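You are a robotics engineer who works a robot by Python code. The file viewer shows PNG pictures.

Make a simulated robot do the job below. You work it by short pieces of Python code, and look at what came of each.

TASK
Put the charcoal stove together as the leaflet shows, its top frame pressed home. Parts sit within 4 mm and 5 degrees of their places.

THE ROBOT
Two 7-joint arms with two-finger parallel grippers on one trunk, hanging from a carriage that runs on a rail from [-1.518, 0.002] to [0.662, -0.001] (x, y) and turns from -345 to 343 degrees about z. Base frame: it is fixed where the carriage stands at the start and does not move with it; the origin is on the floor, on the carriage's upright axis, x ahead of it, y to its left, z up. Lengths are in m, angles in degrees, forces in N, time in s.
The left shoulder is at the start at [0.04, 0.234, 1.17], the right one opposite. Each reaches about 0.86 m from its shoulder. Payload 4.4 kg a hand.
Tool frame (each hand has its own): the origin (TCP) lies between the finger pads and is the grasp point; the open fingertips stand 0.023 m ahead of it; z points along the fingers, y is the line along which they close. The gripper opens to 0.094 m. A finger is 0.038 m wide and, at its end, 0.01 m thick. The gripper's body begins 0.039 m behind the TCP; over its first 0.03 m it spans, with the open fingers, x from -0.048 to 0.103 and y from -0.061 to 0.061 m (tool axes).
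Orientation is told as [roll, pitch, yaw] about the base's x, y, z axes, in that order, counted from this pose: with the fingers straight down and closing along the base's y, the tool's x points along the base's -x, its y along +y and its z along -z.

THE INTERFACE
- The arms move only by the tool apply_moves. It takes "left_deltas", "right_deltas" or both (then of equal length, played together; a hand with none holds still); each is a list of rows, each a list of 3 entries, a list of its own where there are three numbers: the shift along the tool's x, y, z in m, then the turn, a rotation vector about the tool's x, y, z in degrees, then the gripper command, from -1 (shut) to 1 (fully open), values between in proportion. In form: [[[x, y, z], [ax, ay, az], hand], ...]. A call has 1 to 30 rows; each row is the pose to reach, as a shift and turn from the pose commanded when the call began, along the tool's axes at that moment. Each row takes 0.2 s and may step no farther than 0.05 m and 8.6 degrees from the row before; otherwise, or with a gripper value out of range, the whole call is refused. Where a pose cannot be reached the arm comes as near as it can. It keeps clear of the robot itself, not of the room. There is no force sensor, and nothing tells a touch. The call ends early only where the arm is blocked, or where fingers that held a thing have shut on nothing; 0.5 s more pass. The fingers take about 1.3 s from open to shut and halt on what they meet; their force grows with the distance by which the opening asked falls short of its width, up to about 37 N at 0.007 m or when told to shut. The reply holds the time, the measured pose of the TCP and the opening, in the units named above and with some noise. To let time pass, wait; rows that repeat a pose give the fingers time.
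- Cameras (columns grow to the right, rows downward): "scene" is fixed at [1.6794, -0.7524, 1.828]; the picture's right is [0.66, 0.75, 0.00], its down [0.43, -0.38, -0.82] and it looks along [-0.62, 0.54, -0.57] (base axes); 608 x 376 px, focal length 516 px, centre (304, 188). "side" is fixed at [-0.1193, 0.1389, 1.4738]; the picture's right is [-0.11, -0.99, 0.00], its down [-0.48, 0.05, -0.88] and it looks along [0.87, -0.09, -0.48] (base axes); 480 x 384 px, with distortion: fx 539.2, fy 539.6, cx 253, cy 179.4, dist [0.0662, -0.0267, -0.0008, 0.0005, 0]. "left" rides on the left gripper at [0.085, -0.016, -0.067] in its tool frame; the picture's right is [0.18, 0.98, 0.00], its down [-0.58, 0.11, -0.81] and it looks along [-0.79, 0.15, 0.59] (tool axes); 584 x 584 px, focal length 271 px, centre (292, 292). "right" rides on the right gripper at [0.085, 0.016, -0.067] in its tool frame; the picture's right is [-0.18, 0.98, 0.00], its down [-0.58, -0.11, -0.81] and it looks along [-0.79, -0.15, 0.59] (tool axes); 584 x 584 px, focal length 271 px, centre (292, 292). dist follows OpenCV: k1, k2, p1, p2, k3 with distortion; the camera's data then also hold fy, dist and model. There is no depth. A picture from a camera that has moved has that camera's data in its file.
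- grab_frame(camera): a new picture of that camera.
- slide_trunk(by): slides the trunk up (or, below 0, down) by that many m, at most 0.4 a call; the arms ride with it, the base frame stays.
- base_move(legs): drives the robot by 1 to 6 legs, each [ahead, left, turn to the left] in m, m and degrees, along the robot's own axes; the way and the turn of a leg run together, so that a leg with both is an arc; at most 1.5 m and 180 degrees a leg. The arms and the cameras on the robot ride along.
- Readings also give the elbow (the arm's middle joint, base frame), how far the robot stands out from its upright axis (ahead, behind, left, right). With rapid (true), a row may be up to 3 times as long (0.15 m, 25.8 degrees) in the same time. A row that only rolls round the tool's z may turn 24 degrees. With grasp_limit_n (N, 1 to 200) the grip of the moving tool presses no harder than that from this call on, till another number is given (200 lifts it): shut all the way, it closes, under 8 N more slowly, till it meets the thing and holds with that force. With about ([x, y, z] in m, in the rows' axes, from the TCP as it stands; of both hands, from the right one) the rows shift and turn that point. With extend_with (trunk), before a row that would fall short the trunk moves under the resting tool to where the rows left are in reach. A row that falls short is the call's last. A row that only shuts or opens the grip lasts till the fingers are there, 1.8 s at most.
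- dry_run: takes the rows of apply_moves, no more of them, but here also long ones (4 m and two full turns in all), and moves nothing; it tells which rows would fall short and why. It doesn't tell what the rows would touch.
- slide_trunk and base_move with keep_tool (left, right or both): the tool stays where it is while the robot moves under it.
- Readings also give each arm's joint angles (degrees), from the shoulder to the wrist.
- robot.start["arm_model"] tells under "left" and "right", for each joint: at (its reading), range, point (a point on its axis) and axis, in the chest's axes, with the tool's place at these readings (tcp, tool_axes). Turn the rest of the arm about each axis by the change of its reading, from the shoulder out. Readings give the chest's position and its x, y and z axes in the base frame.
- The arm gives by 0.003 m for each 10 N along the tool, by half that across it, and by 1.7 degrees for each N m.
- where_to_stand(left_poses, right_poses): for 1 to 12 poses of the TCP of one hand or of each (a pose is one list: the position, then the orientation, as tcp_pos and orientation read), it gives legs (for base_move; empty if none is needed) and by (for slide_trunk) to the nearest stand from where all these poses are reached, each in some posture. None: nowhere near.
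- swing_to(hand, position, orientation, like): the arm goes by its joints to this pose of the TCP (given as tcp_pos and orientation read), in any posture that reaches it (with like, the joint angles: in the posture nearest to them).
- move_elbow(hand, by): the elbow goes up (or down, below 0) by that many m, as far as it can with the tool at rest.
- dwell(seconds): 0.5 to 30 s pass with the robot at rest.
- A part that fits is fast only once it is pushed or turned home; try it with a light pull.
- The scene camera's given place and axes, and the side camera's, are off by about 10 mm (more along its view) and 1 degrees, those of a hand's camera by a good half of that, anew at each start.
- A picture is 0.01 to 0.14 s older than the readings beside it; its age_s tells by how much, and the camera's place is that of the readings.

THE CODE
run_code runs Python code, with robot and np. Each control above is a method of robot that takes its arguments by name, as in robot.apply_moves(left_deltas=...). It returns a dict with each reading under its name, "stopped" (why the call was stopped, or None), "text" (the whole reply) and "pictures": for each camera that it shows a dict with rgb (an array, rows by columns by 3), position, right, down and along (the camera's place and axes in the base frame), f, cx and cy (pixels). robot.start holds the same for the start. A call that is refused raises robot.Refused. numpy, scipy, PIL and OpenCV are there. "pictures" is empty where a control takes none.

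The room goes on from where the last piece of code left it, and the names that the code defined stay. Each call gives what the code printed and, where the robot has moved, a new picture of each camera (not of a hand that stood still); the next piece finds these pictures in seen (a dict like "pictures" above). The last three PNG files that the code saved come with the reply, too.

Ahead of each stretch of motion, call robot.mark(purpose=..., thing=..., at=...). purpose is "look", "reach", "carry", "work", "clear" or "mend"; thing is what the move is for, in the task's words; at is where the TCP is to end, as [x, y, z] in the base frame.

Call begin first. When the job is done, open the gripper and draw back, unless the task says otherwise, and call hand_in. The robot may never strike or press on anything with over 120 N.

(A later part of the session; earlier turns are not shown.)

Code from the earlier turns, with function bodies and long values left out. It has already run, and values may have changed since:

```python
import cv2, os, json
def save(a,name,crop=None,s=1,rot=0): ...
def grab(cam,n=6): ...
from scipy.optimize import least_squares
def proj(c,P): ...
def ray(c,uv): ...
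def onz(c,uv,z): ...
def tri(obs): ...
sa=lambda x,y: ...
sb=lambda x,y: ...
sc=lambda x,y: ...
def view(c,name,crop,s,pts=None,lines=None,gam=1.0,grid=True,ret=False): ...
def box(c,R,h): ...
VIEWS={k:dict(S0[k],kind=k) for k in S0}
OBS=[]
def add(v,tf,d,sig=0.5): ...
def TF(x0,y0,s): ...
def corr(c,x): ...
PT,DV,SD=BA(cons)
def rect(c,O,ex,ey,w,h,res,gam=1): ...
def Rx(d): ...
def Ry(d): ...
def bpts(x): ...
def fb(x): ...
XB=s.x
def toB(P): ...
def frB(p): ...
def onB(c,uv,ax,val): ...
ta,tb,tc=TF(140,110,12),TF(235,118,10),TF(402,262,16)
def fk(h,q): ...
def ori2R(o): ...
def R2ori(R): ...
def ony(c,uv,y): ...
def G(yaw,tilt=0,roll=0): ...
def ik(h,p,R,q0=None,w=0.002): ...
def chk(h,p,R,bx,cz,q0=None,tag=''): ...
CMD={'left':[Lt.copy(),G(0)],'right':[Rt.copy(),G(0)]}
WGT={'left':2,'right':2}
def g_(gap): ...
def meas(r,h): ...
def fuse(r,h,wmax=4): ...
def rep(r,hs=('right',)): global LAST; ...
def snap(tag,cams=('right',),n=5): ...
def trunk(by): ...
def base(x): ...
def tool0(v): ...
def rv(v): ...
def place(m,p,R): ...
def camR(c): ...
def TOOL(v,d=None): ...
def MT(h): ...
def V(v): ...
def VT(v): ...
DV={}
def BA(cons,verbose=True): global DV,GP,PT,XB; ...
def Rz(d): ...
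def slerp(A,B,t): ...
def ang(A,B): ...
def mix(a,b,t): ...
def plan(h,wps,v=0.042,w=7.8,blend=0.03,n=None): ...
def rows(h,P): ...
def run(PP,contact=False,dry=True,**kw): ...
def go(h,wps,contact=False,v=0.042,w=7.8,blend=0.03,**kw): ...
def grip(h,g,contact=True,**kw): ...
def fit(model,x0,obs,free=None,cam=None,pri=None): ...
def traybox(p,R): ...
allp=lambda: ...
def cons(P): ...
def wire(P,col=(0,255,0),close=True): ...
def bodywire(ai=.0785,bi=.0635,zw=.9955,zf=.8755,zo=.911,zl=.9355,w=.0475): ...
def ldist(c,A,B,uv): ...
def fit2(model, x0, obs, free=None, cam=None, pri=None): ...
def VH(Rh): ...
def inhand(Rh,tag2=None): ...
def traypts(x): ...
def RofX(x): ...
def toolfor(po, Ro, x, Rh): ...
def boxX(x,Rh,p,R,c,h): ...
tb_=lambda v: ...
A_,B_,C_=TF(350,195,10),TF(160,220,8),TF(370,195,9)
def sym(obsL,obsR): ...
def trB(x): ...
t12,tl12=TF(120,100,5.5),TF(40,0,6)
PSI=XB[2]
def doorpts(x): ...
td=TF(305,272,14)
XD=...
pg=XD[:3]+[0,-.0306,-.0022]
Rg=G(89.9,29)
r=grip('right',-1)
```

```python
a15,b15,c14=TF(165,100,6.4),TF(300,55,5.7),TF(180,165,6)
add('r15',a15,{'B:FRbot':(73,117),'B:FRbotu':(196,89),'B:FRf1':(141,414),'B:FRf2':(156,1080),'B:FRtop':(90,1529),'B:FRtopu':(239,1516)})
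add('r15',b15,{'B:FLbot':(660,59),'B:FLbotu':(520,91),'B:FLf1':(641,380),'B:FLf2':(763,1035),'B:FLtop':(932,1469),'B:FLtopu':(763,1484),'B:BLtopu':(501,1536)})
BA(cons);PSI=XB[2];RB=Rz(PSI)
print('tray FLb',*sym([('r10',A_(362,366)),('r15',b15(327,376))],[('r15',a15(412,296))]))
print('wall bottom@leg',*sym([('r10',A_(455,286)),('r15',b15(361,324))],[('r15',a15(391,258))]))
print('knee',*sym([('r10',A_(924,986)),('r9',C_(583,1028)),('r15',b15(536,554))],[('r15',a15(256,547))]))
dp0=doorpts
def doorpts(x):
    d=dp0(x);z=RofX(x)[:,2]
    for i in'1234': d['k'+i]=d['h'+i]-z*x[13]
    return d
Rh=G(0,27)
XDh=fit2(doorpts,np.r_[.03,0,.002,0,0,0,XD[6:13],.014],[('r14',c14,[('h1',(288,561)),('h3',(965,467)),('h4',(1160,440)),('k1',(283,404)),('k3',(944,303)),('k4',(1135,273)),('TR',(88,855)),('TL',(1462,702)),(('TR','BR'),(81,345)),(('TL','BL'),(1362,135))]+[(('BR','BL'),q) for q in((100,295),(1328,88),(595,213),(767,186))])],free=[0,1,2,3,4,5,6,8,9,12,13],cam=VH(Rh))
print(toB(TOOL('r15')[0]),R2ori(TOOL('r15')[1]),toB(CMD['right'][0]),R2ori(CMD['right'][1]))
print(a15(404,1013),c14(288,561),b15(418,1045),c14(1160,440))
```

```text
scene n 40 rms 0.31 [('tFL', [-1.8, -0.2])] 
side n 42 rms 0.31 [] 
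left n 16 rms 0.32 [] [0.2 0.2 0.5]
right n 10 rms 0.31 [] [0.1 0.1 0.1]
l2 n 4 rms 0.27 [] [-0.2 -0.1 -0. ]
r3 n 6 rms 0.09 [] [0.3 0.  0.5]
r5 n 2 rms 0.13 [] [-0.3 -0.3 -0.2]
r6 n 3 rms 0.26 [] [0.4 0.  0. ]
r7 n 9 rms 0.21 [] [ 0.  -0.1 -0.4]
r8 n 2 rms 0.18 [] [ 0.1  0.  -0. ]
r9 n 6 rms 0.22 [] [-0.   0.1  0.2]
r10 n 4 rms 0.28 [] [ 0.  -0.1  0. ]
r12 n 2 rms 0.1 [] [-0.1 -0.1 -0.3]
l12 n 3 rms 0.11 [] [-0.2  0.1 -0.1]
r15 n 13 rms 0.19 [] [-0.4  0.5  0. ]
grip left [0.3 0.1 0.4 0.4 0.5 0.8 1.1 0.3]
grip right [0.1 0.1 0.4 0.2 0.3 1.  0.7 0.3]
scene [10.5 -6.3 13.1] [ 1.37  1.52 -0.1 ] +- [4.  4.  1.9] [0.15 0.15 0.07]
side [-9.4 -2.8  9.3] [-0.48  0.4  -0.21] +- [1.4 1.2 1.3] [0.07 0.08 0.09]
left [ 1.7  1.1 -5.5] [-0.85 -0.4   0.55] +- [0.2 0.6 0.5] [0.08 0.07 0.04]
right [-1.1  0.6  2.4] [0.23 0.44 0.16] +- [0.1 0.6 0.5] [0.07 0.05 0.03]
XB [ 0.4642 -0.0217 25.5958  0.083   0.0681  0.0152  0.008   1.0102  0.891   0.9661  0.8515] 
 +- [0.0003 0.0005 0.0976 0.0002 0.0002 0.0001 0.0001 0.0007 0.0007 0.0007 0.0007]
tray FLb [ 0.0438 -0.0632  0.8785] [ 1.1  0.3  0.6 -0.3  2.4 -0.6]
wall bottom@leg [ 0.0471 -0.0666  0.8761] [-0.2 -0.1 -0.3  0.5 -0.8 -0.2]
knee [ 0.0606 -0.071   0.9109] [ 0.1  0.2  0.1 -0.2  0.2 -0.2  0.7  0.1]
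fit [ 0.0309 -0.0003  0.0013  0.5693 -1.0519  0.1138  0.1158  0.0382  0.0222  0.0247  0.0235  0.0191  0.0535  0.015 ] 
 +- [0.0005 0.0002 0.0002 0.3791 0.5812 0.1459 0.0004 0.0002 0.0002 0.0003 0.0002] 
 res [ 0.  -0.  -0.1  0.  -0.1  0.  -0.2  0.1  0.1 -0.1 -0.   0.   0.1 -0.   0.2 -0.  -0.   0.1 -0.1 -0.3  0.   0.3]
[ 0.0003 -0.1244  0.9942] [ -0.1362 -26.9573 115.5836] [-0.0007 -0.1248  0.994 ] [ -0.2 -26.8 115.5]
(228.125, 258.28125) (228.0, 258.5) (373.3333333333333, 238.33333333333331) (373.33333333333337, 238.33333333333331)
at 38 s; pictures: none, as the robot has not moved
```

```python
XDh[3]=0.25;XDh[4]=-0.9;XDh[1]=-.0001
CMD['right'][0]=(CMD['right'][0]+2*TOOL('r15')[0])/3;CMD['right'][1]=slerp(CMD['right'][1],TOOL('r15')[1],.6);WGT['right']=3
dpose=lambda v,zb,u=0:toolfor(frB([u,v,zb+.0535]),Rz(PSI+90),XDh,Rh)
robot.mark(purpose='carry',thing='door',at=dpose(-.0686,.8725)[0].tolist())
go('right',[dpose(-.072,.932),dpose(-.0696,.921)],v=.012,blend=.006);snap('16',('right','scene'))
def blob(c,P,r=3.2,dark=False):
    # centre of a small round mark near the projection of P
    uv=proj(c,P);g=c['rgb'].mean(2);x0,y0=int(uv[0])-9,int(uv[1])-9;a=g[y0:y0+19,x0:x0+19]
    a=cv2.resize(a,None,fx=8,fy=8,interpolation=cv2.INTER_CUBIC);yy,xx=(np.mgrid[:152,:152]+.5)/8
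    d=np.hypot(xx+x0-uv[0],yy+y0-uv[1]);bg=np.median(a[(d>r*1.5)&(d<r*1.9)]);fg=np.median(a[d<r*.7])
    m=(a>(bg+fg)/2)&(d<r*1.6);return np.array([xx[m].mean()+x0,yy[m].mean()+y0])
def reloc(v,names=('FRf1','FLf1','FRf2','FLf2')):
    c=V(v)
    for n in names:
        P=PT['B:'+n];r=.0025*c['f']/((P-c['position'])@c['along']);uv=blob(c,P,r);print(n,np.round(uv-proj(c,P),1));add(v,TF(0,0,1),{'B:'+n:uv},.4)
view(V('r16'),'a.png',(120,60,530,370),3.8,gam=.55,pts=allp())
```

```text
t 39.6 stopped None base [0.0962, -0.0014, 0.3] chest [0.0987, 0.0013, 1.3007]
  right [ 0.5065 -0.112   0.9733] [-0.3, -26.3, 115.5] gap 0.0033 dmm [-0.9  0.5 -0.4] ddeg [ 0.25 -0.05  0.02] 
    q [70.9, 43.8, -97.1, 112.9, 89.5, -58.7, -50.8] elb [0.4166, -0.4684, 1.2003]
["right joints allow a turn about the tool's z of: [220.0, -120.0]"]
at 40 s; pictures: scene, right, side, a.png
```

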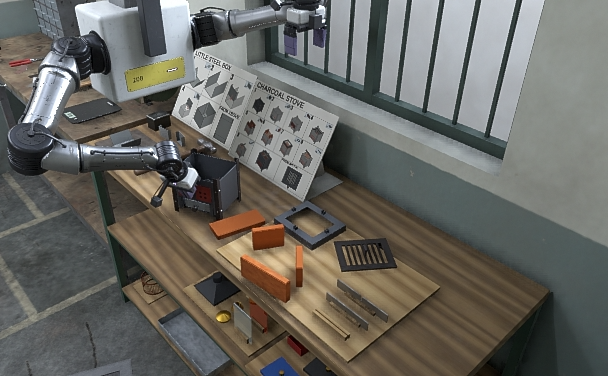

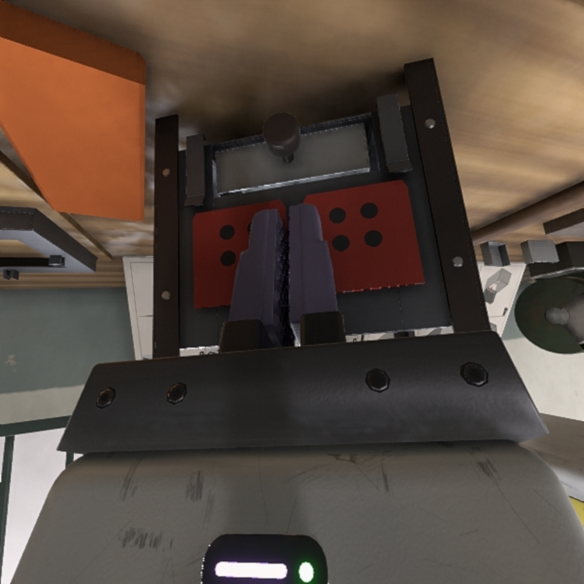

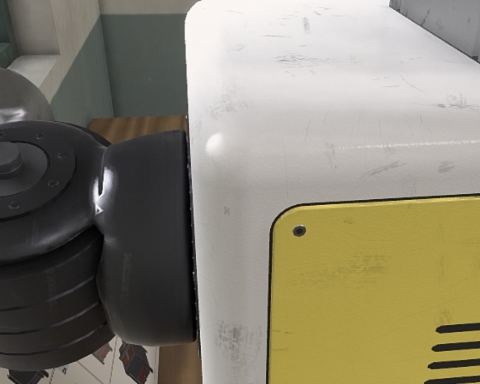

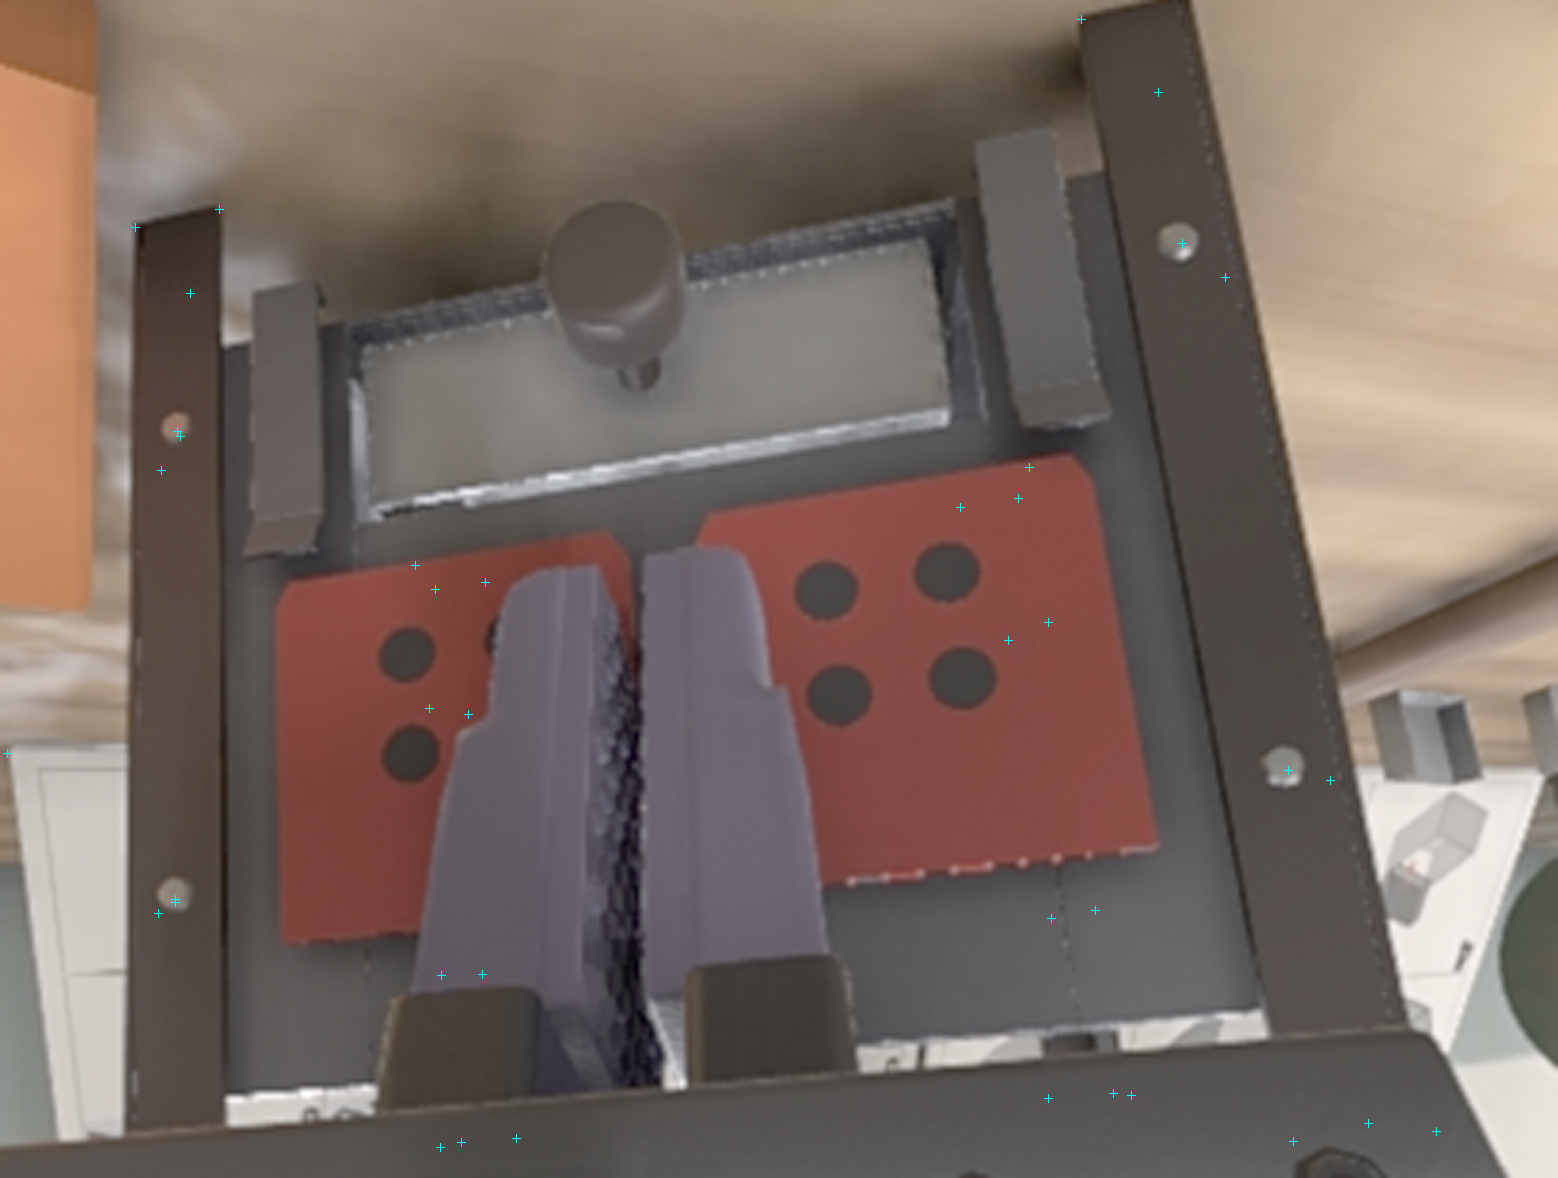

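```python
def loc(v,tf,d,sig=.45):
    # refine one hand view's tool pose against the known body points
    add(v,tf,d,sig);os_=[o for o in OBS if o[0]==v and o[1] in PT];P=np.array([PT[o[1]] for o in os_]);U=np.array([o[2] for o in os_]);M=MT(VIEWS[v]['kind'])
    s=least_squares(lambda x:np.r_[((proj(place(M,*TOOL(v,x)),P)-U)/sig).ravel(),x/np.array([.0007]*3+[.002]*3)],np.zeros(6),x_scale=.001)
    DV[v]=s.x;print(v,'dv',np.round(s.x[:3]*1000,1),np.round(np.degrees(s.x[3:]),2),'res',np.round(s.fun[:-6]*sig,1))
loc('r16',TF(120,60,3.8),{'B:FRf1':(175,427),'B:FRf2':(175,894),'B:FLf1':(1178,241),'B:FLf2':(1283,766),'B:FRbot':(134,225),'B:FRbotu':(220,205),'B:FLbotu':(1080,16)})
p,R=TOOL('r16');print(toB(p),toB(CMD['right'][0]));DB={k:toB(p+R@Rh.T@q) for k,q in doorpts(XDh).items() if k in('TR','TL','BR','BL')};print(DB)
CMD['right']=[p,R];WGT['right']=4
if abs(DB['BR'][0]+DB['BL'][0])<.003 and abs(DB['BR'][1]+.0695)<.0015:
    P=[dpose(v,z)+(-1,) for v,z in((-.0691,.9195),(-.0690,.916),(-.0688,.912),(-.0687,.908),(-.0686,.903),(-.0686,.897),(-.0686,.891),(-.0686,.885),(-.0686,.880),(-.0686,.876),(-.0686,.874),(-.0686,.8728))]
    run({'right':P},contact=True);snap('17',('right','scene'))
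    view(V('r17'),'a.png',(120,110,530,370),3.8,gam=.55,pts=allp())
```

```text
r16 dv [-0.2 -0.4  0.8] [ 0.06 -0.02  0.01] res [ 0.3  0.2 -0.2  0.   0.3 -0.2  0.2  0.   0.1 -0.3 -0.3  0.1 -0.4  0.2]
[-0.0005 -0.1004  0.9735] [-0.0004 -0.1003  0.9736]
{'TR': array([ 0.0576, -0.0693,  0.9746]), 'TL': array([-0.0583, -0.0697,  0.9743]), 'BR': array([ 0.0577, -0.069 ,  0.9211]), 'BL': array([-0.0581, -0.0695,  0.9208])}
t 42.4 stopped None base [0.0962, -0.0014, 0.3] chest [0.0987, 0.0014, 1.3007]
  right [ 0.5062 -0.1109  0.925 ] [0.3, -25.8, 114.9] gap 0.0033 dmm [-0.8  0.7 -0.5] ddeg [-0.44  0.22 -0.31] 
    q [66.6, 41.9, -98.6, 108.4, 86.1, -56.0, -52.4] elb [0.4125, -0.4607, 1.1762]
["right joints allow a turn about the tool's z of: [220.0, -120.0]"]
at 42 s; pictures: scene, right, side, a.png
```

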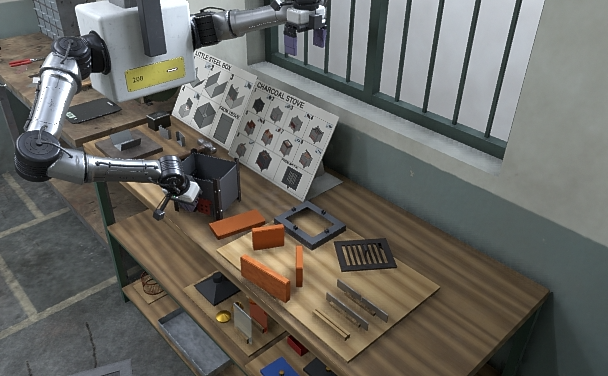

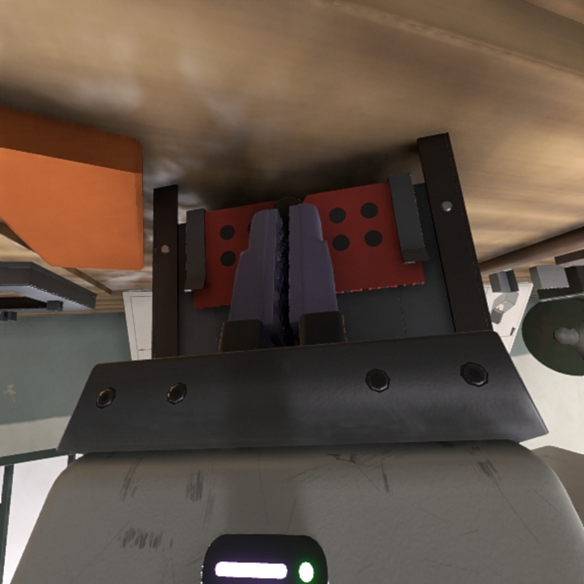

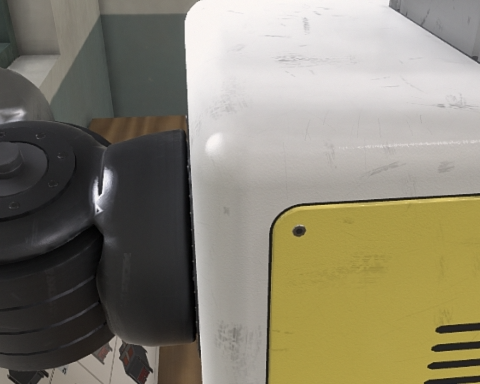

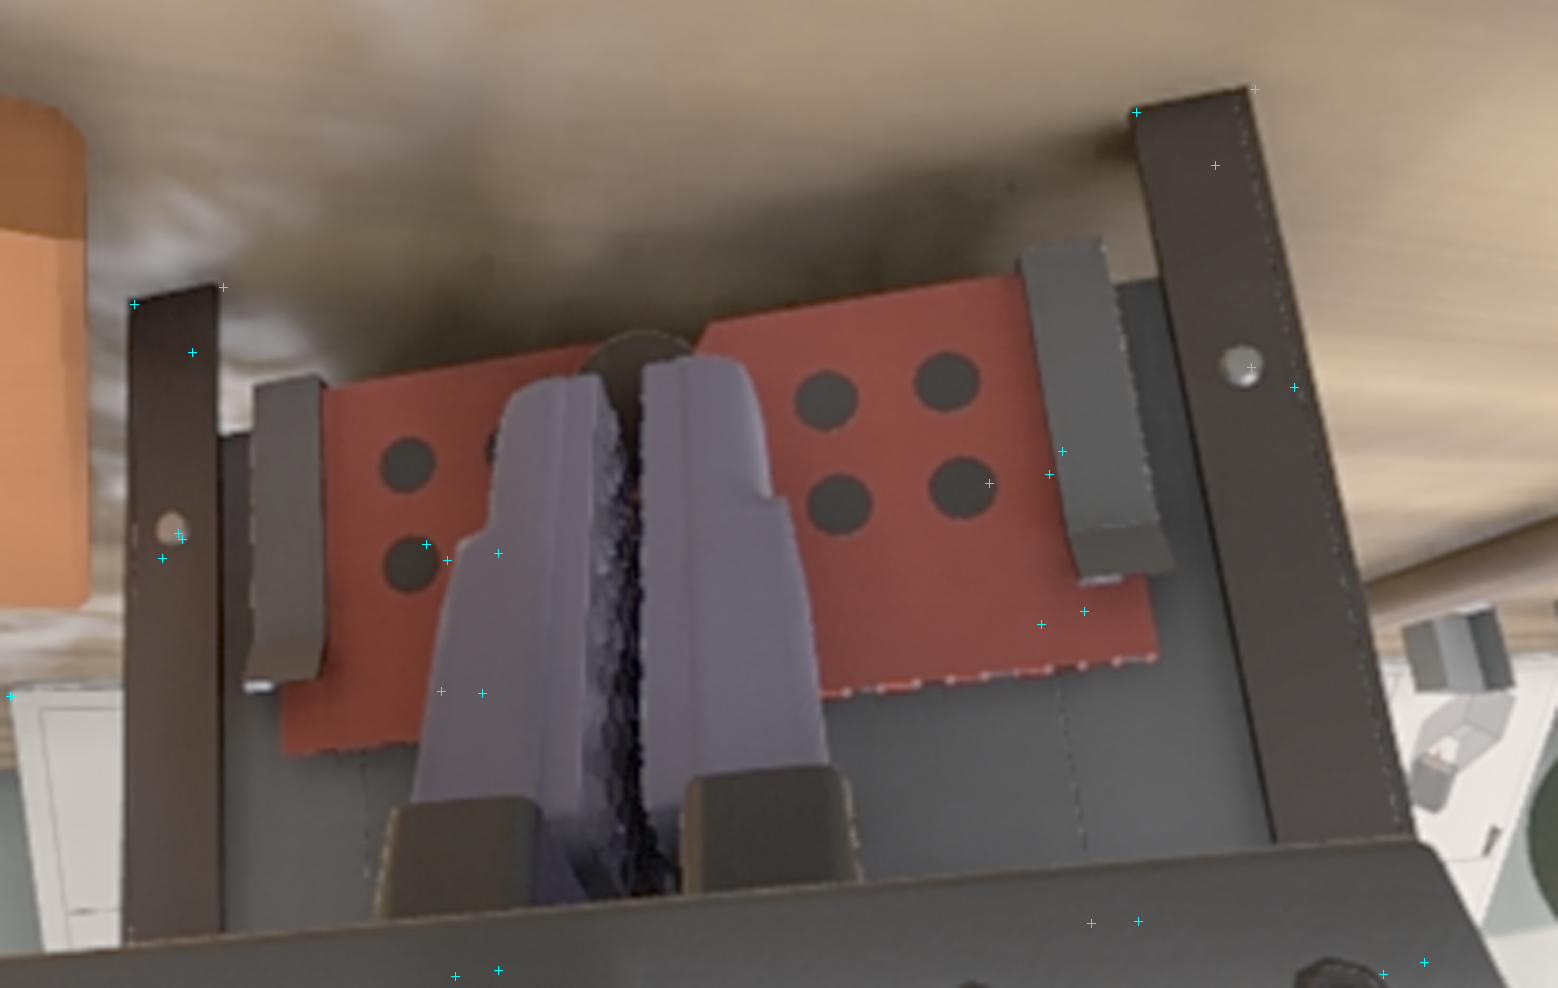

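```python
gc=np.mean([PT[n] for n in('ga','gb','gc','gd')],0);e=PT['gb']-PT['ga']+PT['gc']-PT['gd'];gy=np.degrees(np.arctan2(e[1],e[0]))+90
print(gc,gy,np.linalg.norm(e)/2,np.linalg.norm(PT['gc']-PT['gb']+PT['gd']-PT['ga'])/2)
pg=gc+[0,0,.025];Rg=G(gy);BX2=.46;dx=np.array([BX2-.0987,0,0]);pre=pg+Rz(gy)@[-.025,0,.075]
chk('right',pg,Rg,BX2,1.3,[65,-5,-96,60,67,-64,-70])
robot.mark(purpose='clear',thing='door',at=frB([0,-.14,.95]).tolist())
grip('right',g_(.028));snap('18')
go('right',[(frB([0,-.14,.95]),None,g_(.04),.025),([.585,-.14,1.05],G(120,12),g_(.055)),([.645,0,1.055],G(135,0)),(pre-dx,Rg,g_(.06))]);snap('19',('right','scene'))
robot.mark(purpose='reach',thing='grate',at=pg.tolist())
base(BX2);snap('20',('right','scene','side'))
```

```text
[0.973  0.1663 0.8643] 144.55121308350655 0.15445256841641622 0.12721555980979926
 0.46 1.3 [ 65. -15. -97.  47.  72. -74. -79.] err 0.00 elbow [ 0.82 -0.11  1.15]
t 43.4 stopped None base [0.0962, -0.0014, 0.3] chest [0.0987, 0.0013, 1.3007]
  right [ 0.5063 -0.1109  0.9247] [0.3, -25.8, 115.0] gap 0.0285 dmm [-0.7  0.7 -0.8] ddeg [-0.44  0.22 -0.21] 
    q [66.5, 41.9, -98.6, 108.4, 86.1, -56.0, -52.5] elb [0.4125, -0.4607, 1.1762]
["right joints allow a turn about the tool's z of: [220.0, -120.0]"]
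t 46.8 stopped None base [0.0962, -0.0014, 0.3] chest [0.0988, 0.0012, 1.3003]
  right [0.6313 0.1522 0.9619] [0.3, -0.2, 144.5] gap 0.0605 dmm [-0.7  0.4 -2.4] ddeg [-0.13  0.34 -0.05] 
    q [76.9, -11.3, -102.3, 54.8, 85.0, -75.1, -76.0] elb [0.492, -0.1289, 1.2097]
["right joints allow a turn about the tool's z of: [250.0, -90.0]"]
t 49.4 stopped None base [0.4618, -0.0026, 0.1] chest [0.4612, -0.0004, 1.301]
  left [1.0125 0.2211 1.3836] [-0.1, 0.0, 0.3] gap 0.0941 dmm [ 2.1 -1.   0.4] ddeg [ 0.   0.  -0.1] 
    q [106.8, 35.8, -75.7, 82.8, 101.7, -115.3, 51.4] elb [0.8067, 0.4299, 1.4002]
  right [0.996  0.151  0.9618] [0.2, 0.0, 144.3] gap 0.0605 dmm [ 2.9 -0.9 -2. ] ddeg [-0.14  0.05 -0.24] 
    q [77.0, -11.3, -102.3, 54.9, 85.0, -75.1, -75.9] elb [0.8506, -0.1317, 1.2129]
at 49 s; pictures: scene, right, left, side
```

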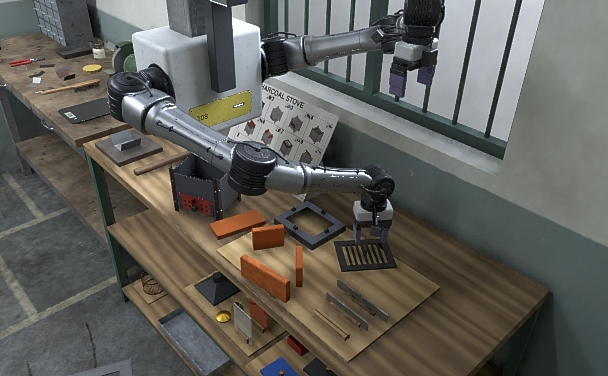

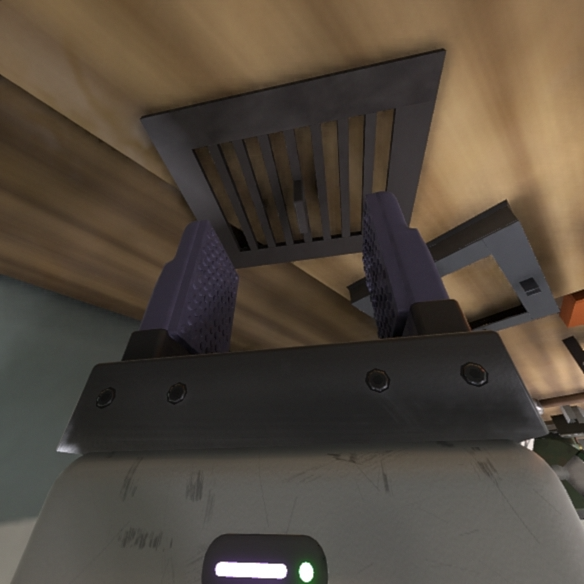

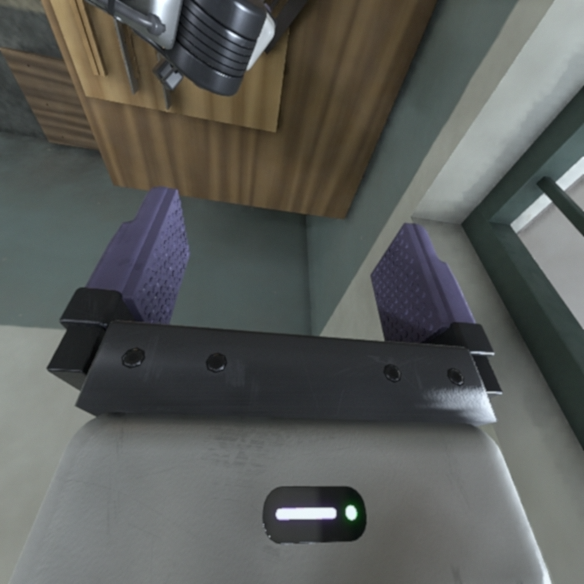

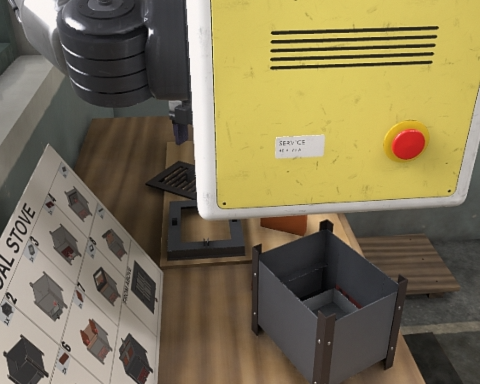

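```python
def shift(va,vb,P,r=7):
    uv=proj(V(va),P);x,y=int(uv[0]),int(uv[1])
    A=VIEWS[va]['rgb'].mean(2).astype(np.float32);B=VIEWS[vb]['rgb'].mean(2).astype(np.float32)
    a=A[y-r:y+r+1,x-r:x+r+1];a=(a-a.mean())/a.std()
    def f(d):
        b=cv2.getRectSubPix(B,(2*r+1,2*r+1),(x+d[0],y+d[1]));return ((b-b.mean())/b.std()-a).ravel()
    best=min(((dx,dy) for dx in np.arange(-2,2.01,.1) for dy in np.arange(-2,2.01,.1)),key=lambda d:(f(d)**2).sum());return np.round(best,1)
for n in('BRf2','BRf1','BLf2','BLs2','FLs2','FLs1','FRtop'): print(n,shift('side2','side20',PT['B:'+n],4))
view(V('r20'),'a.png',(125,35,460,280),4.7,gam=.55,pts=allp())
view(V('r20'),'b.png',(340,185,584,345),6,gam=.55,pts=allp())
view(V('r19'),'c.png',(0,0,584,400),2.6,gam=.7,pts=allp())
```

```text
BRf2 [ 0.  -0.1]
BRf1 [0. 0.]
BLf2 [0.1 0. ]
BLs2 [0. 0.]
FLs2 [0. 0.]
FLs1 [0.  0.1]
FRtop [0. 0.]
at 49 s; pictures: a.png, b.png, c.png
```

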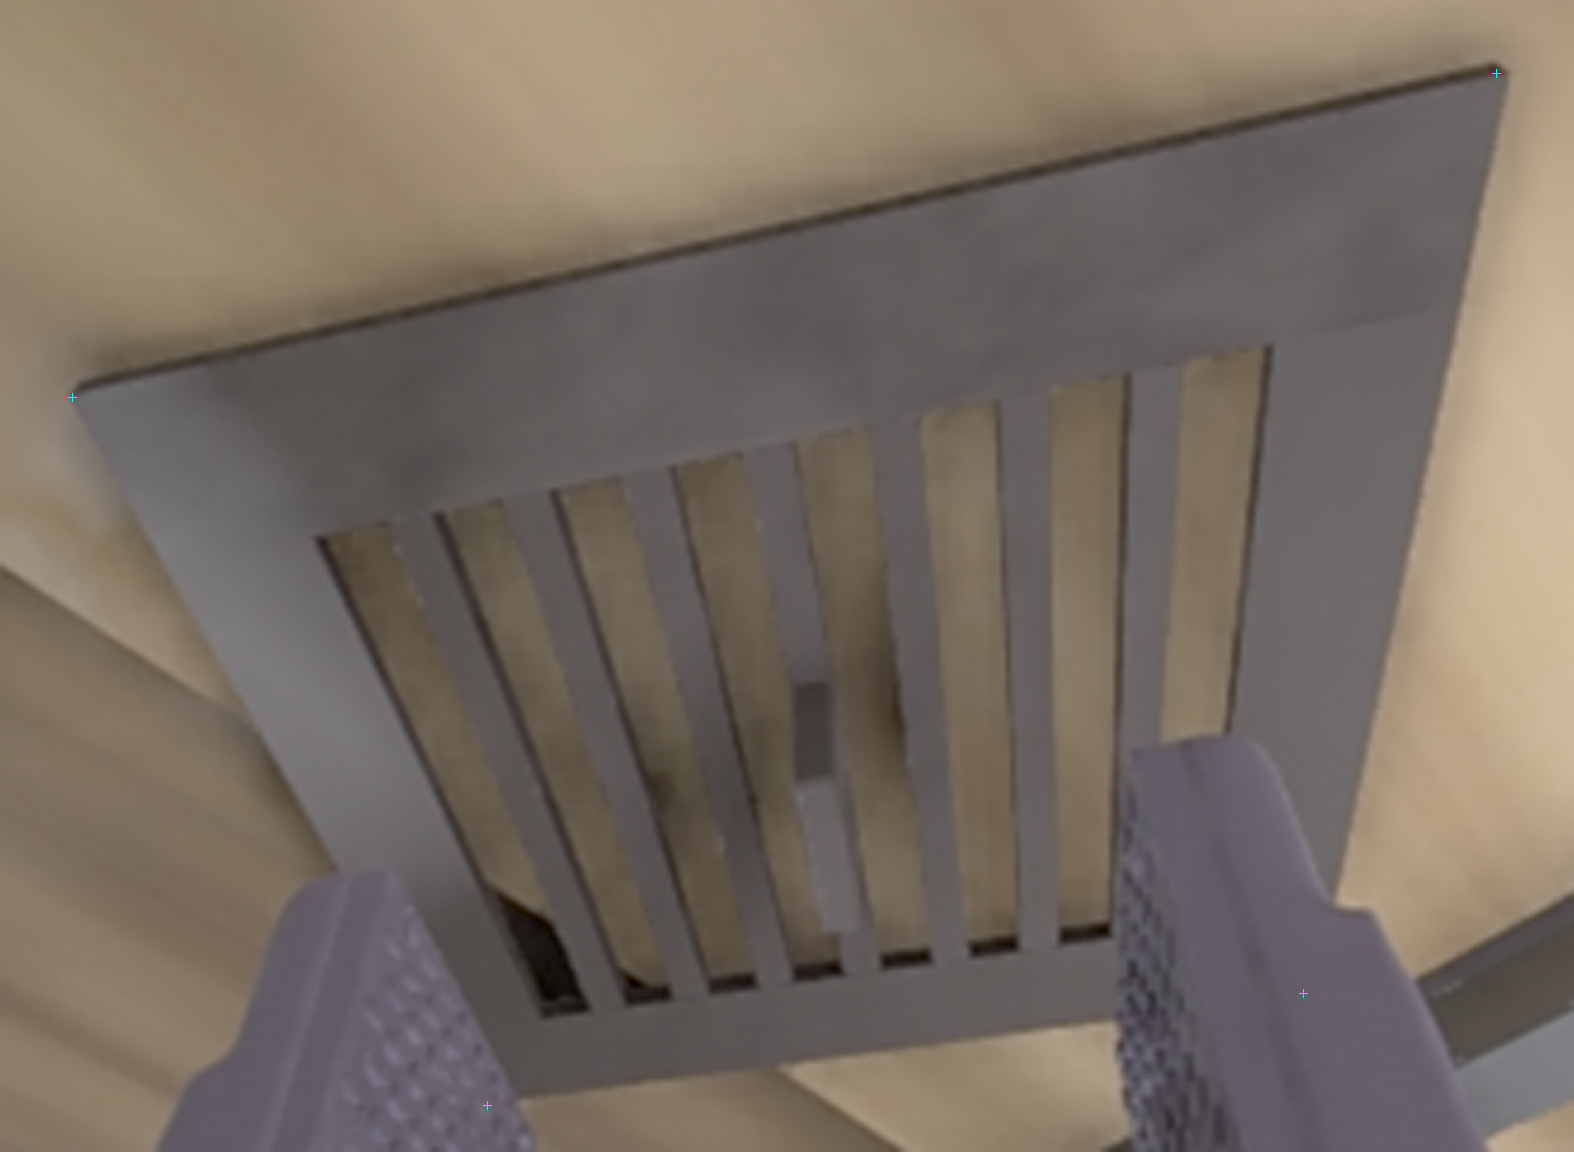

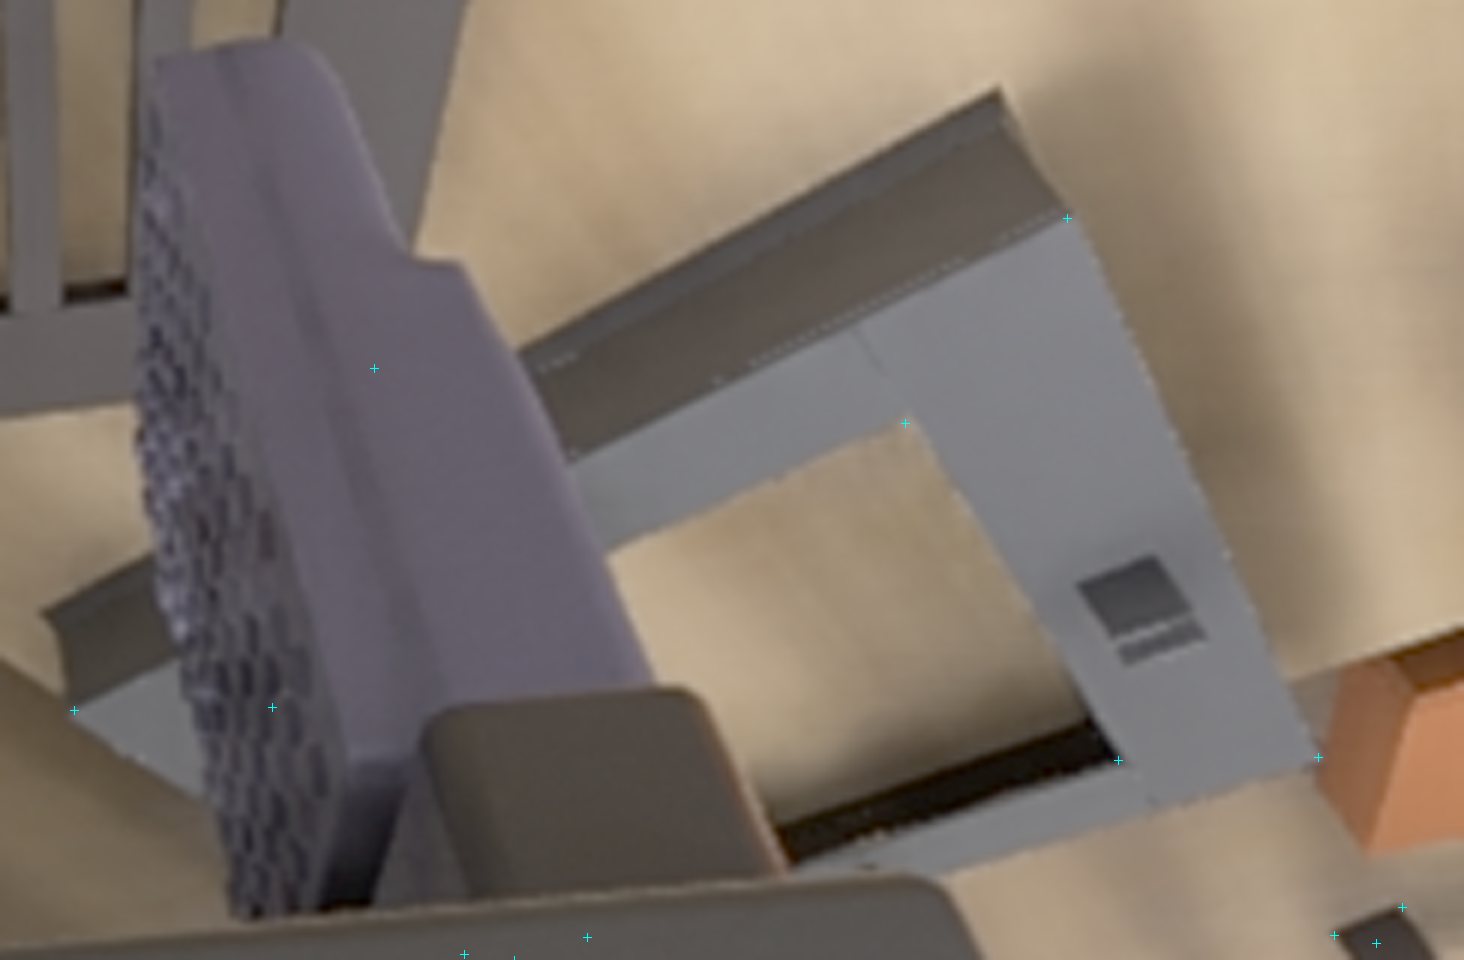

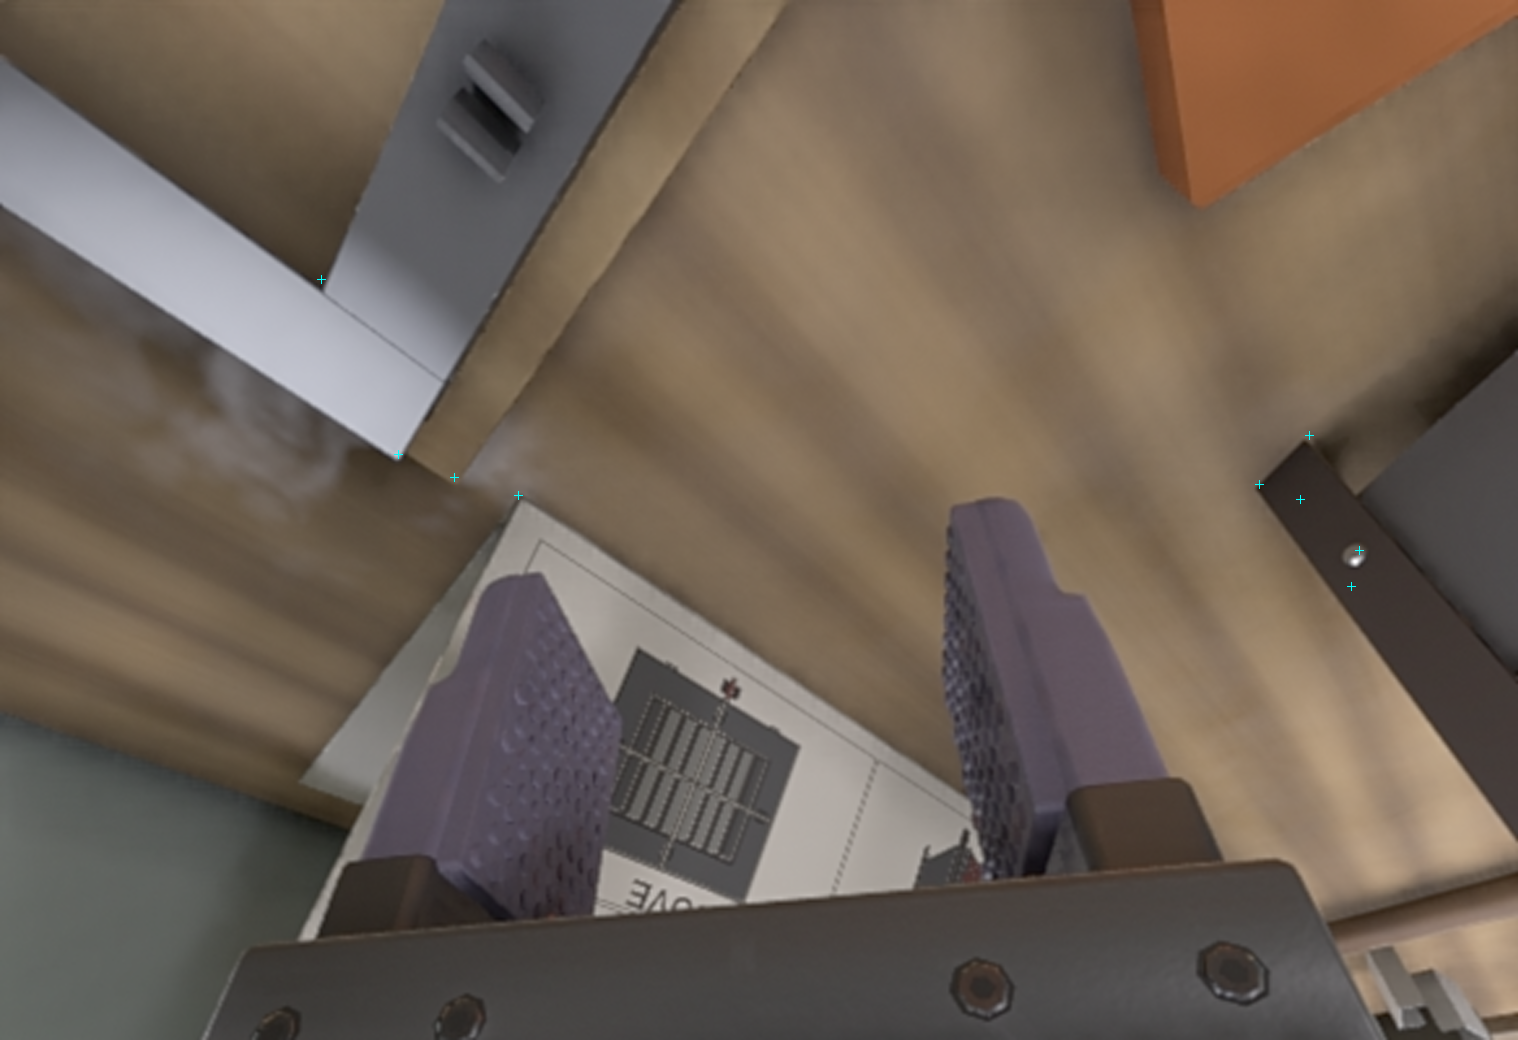

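```python
a20,b20,c19=TF(125,35,4.7),TF(340,185,6),TF(0,0,2.6)
add('r20',a20,{'gc':(70,397),'gd':(1509,72)})
add('r20',b20,{'fFR':(1076,215),'fiFR':(911,413),'fiNR':(1120,763),'fNR':(1322,763),'fFL':(70,711),'B:BRbot':(1336,931),'B:BRbotv':(1401,906)})
add('r19',c19,{'fiNL':(324,293),'fNL':(398,461),'bdNL':(456,485),'lfC':(521,499),'B:BRbot':(1256,488),'B:BRbotv':(1306,439),'B:BRs1':(1354,555)},.6)
BA(cons);PSI=XB[2];RB=Rz(PSI)
def gratepts(x):
    p=x[:3];R=RofX(x);a,b,ai,bi,fl,fh=x[6:12]
    d={'nR':(-b,-a,0),'nL':(-b,a,0),'fR':(b,-a,0),'fL':(b,a,0),'inR':(-bi,-ai,0),'inL':(-bi,ai,0),'ifR':(bi,-ai,0),'ifL':(bi,ai,0),'f0':(-fl,0,0),'f1':(-fl,0,fh),'f2':(fl,0,fh)}
    return {k:p+R@np.array(v) for k,v in d.items()}
XG=fit2(gratepts,[*gc,gy,0,0,.077,.0635,.055,.042,.011,.024],[('r20',a20,[('nR',(70,397)),('nL',(1509,72)),('inR',(315,537)),('inL',(1274,343)),('ifR',(541,1018)),(('ifR','ifL'),(1105,939)),(('inL','ifL'),(1233,725)),(('fR','fL'),(530,1097)),(('fR','fL'),(1110,1019)),(('nR','fR'),(335,865)),(('nL','fL'),(1339,890)),('f0',(811,683)),('f1',(815,780)),('f2',(845,931))]),
('side',ta,[('fR',(60,886)),('nR',(465,608)),('nL',(1132,800))]),('scene',sb,[('fL',(308,150)),('fR',(668,127))]),('l12',tl12,[('nR',(1369,292))])],free=[0,1,2,3,6,7,8,9,10,11])
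print({n:PT[n] for n in PT if n[0] in 'fb'})
ey=PT['lfC']-PT['lfT'];ey[0]=0;ey/=np.linalg.norm(ey)
save(rect(V('r19'),PT['lfC']-[.135,0,0]-ey*.09,[1,0,0],ey,0.10,.09,0.00008,.7),'a.png')
print(TOOL('r20')[0],R2ori(TOOL('r20')[1]),CMD['right'][0])
```

```text
scene n 40 rms 0.32 [('tFL', [-1.9, -0.2])] 
side n 42 rms 0.31 [] 
left n 16 rms 0.36 [] [0.1 0.3 0.6]
right n 10 rms 0.42 [] [0.1 0.  0.2]
l2 n 4 rms 0.28 [] [-0.2 -0.1 -0. ]
r3 n 6 rms 0.09 [] [0.4 0.1 0.7]
r5 n 2 rms 0.1 [] [-0.2 -0.2 -0.1]
r6 n 3 rms 0.26 [] [0.3 0.  0.1]
r7 n 9 rms 0.19 [] [-0.  -0.1 -0.5]
r8 n 2 rms 0.19 [] [ 0.2  0.  -0.2]
r9 n 6 rms 0.22 [] [0.  0.2 0. ]
r10 n 4 rms 0.3 [] [ 0.  -0.  -0.1]
r12 n 2 rms 0.08 [] [-0.1 -0.1 -0.3]
l12 n 3 rms 0.12 [] [-0.2  0.1 -0.1]
r15 n 13 rms 0.18 [] [-0.4  0.6 -0. ]
r16 n 7 rms 0.22 [] [-0.2 -0.2  0.7]
r19 n 7 rms 0.19 [] [ 0.5 -0.8 -0.3]
r20 n 9 rms 0.29 [] [-0.3  0.3 -0.2]
grip left [0.3 0.1 0.4 0.4 0.4 0.8 1.1 0.3]
grip right [0.1 0.1 0.4 0.3 0.3 1.  0.7 0.3]
scene [ 9.2 -6.6 13.4] [ 1.36  1.57 -0.12] +- [3.9 3.9 1.8] [0.15 0.14 0.07]
side [-10.   -2.5   8.9] [-0.47  0.44 -0.18] +- [1.3 1.1 1.2] [0.07 0.07 0.08]
left [ 1.8  0.9 -5.6] [-0.87 -0.41  0.55] +- [0.2 0.6 0.4] [0.07 0.06 0.04]
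right [-1.1  0.3  2.3] [0.2  0.43 0.17] +- [0.1 0.6 0.4] [0.06 0.05 0.03]
XB [ 0.4642 -0.0215 25.5572  0.0831  0.0681  0.0152  0.0081  1.01    0.8907  0.9658  0.8511] 
 +- [0.0003 0.0004 0.084  0.0002 0.0002 0.0001 0.0001 0.0006 0.0006 0.0006 0.0006]
fit [  0.9728   0.166    0.8645 144.3111   0.       0.       0.0785   0.0634   0.0584   0.0433   0.0125   0.0233] 
 +- [0.0002 0.0002 0.0004 0.0652 0.0002 0.0002 0.0002 0.0002 0.0002 0.0003] 
 res [-0.   0.   0.3  0.1 -0.3  0.1 -0.   0.   0.1  0.2  0.1 -0.2 -0.2 -0.4  0.7  0.  -0.1 -0.7 -0.1  0.3 -0.4 -0.3  0.2 -0.3 -0.   0.3 -0.3  0.  -0.4  0.   0.4
 -0.   0.2  0.1]
{'bdFL': array([1.1926, 0.2231, 0.8583]), 'bdFR': array([ 1.1921, -0.1358,  0.8582]), 'bdNL': array([0.6735, 0.2237, 0.8582]), 'bdNR': array([ 0.6731, -0.1346,  0.8581]), 'fFL': array([0.8585, 0.2086, 0.8799]), 'fFR': array([0.8576, 0.069 , 0.8799]), 'fNL': array([0.6878, 0.2101, 0.8801]), 'fNR': array([0.6872, 0.0688, 0.8799]), 'fiFL': array([0.8352, 0.1852, 0.88  ]), 'fiFR': array([0.8344, 0.0922, 0.8799]), 'fiNL': array([0.7111, 0.186 , 0.88  ]), 'fiNR': array([0.7127, 0.0932, 0.8801])}
[0.9971 0.1503 0.9621] [  0.276   -0.077  144.3818] [0.996  0.151  0.9618]
at 49 s; pictures: a.png
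```

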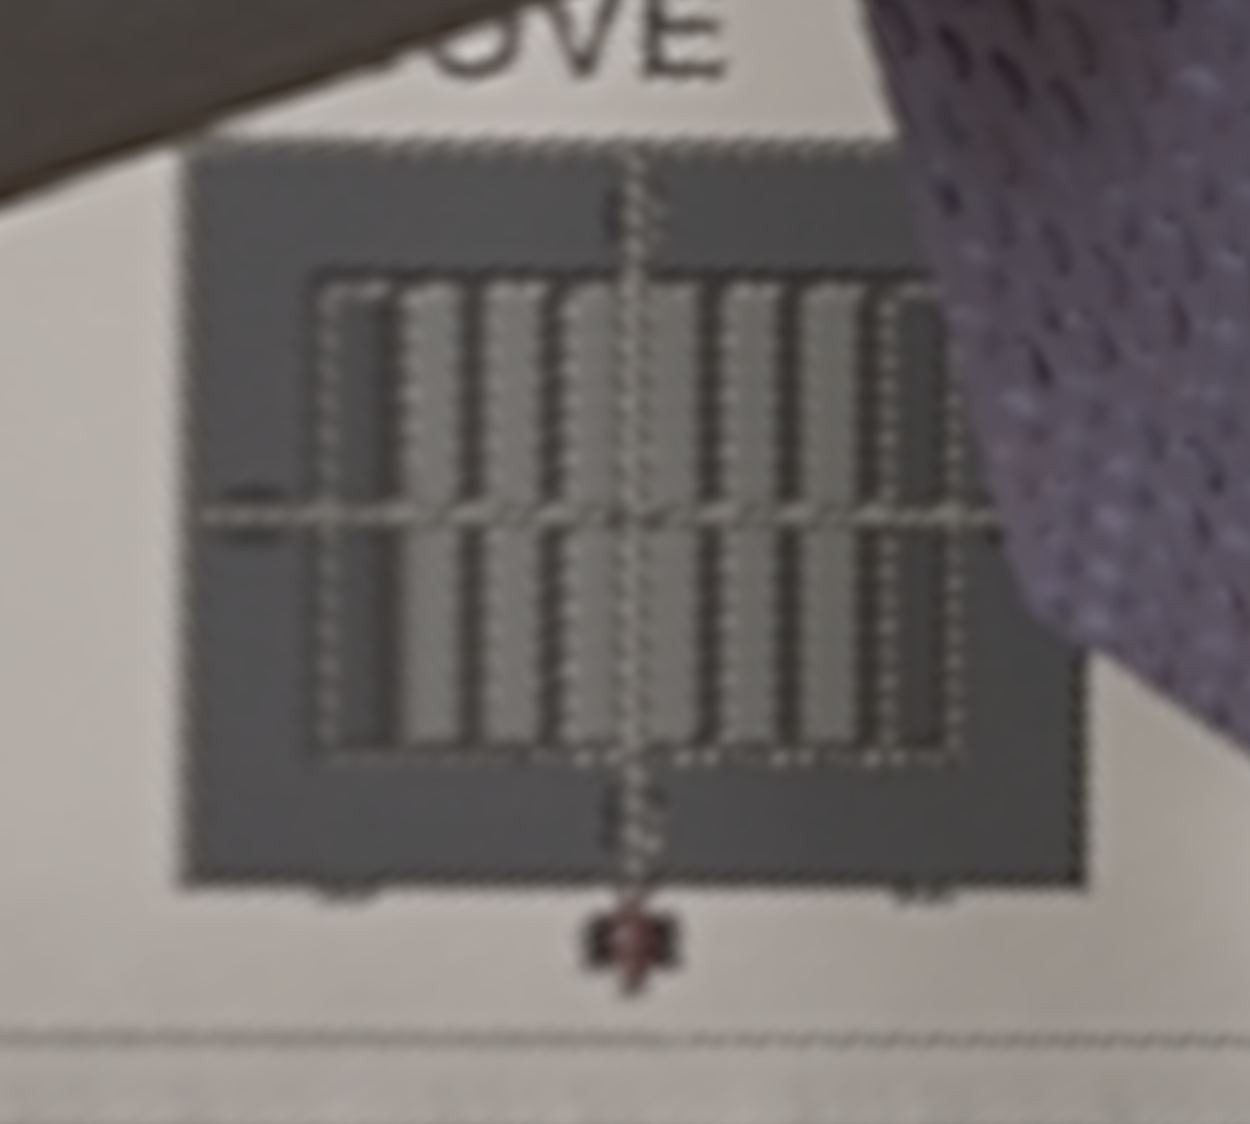

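```python
def adopt(v,k=0.7):
    h=VIEWS[v]['kind'];p,R=TOOL(v);CMD[h]=[CMD[h][0]+k*(p-CMD[h][0]),slerp(CMD[h][1],R,k)];WGT[h]=4
adopt('r20')
pg=XG[:3]+[0,0,.026];Rg=G(XG[3])
robot.mark(purpose='reach',thing='grate',at=pg.tolist())
go('right',[(pg+[0,0,.025],Rg,g_(.035),.03),(pg,Rg,g_(.024),.014)],blend=.015)
r=grip('right',-1);snap('21')
if 0.002<r['right_finger_gap']<0.009:
    robot.mark(purpose='carry',thing='grate',at=frB([0,0,.968]).tolist())
    BX=0.06;dx=np.array([0.4615-BX,0,0])
    go('right',[(pg+[0,0,.05],None,None,.02),(pg+[-.01,-.02,.13],G(138),None),(frB([0,0,1.075])+dx,G(PSI+90))],blend=.03);snap('22',('right','scene','side'))
    view(V('r22'),'a.png',(0,0,584,380),2.7,gam=.55)
```

```text
t 50.7 stopped None base [0.4623, -0.0026, 0.1] chest [0.4613, -0.0005, 1.301]
  right [0.9725 0.1658 0.8901] [0.1, -0.1, 144.4] gap 0.0237 dmm [-0.3 -0.2 -0.4] ddeg [-0.02  0.14  0.09] 
    q [69.2, -15.4, -104.7, 47.9, 80.5, -70.3, -76.6] elb [0.8307, -0.1034, 1.1674]
["right joints allow a turn about the tool's z of: [250.0, -90.0]"]
t 51.7 stopped None base [0.4623, -0.0026, 0.1] chest [0.4614, -0.0004, 1.301]
  right [0.9725 0.1659 0.8902] [0.1, -0.1, 144.3] gap 0.0061 dmm [-0.2 -0.1 -0.2] ddeg [-0.02  0.11 -0.03] 
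    q [69.2, -15.4, -104.7, 48.0, 80.5, -70.3, -76.4] elb [0.8307, -0.1034, 1.1674]
["right joints allow a turn about the tool's z of: [250.0, -90.0]"]
t 54.4 stopped None base [0.4623, -0.0026, 0.1] chest [0.4612, -0.0003, 1.2975]
  right [ 0.8649 -0.0216  1.0762] [0.1, 0.2, 115.6] gap 0.0057 dmm [-0.8 -0.1  1.2] ddeg [-0.22  0.    0.04] 
    q [89.4, 22.0, -99.5, 116.4, 85.2, -81.8, -20.5] elb [0.8629, -0.3432, 1.2892]
["right joints allow a turn about the tool's z of: [190.0, -150.0]"]
at 54 s; pictures: scene, right, side, a.png
```

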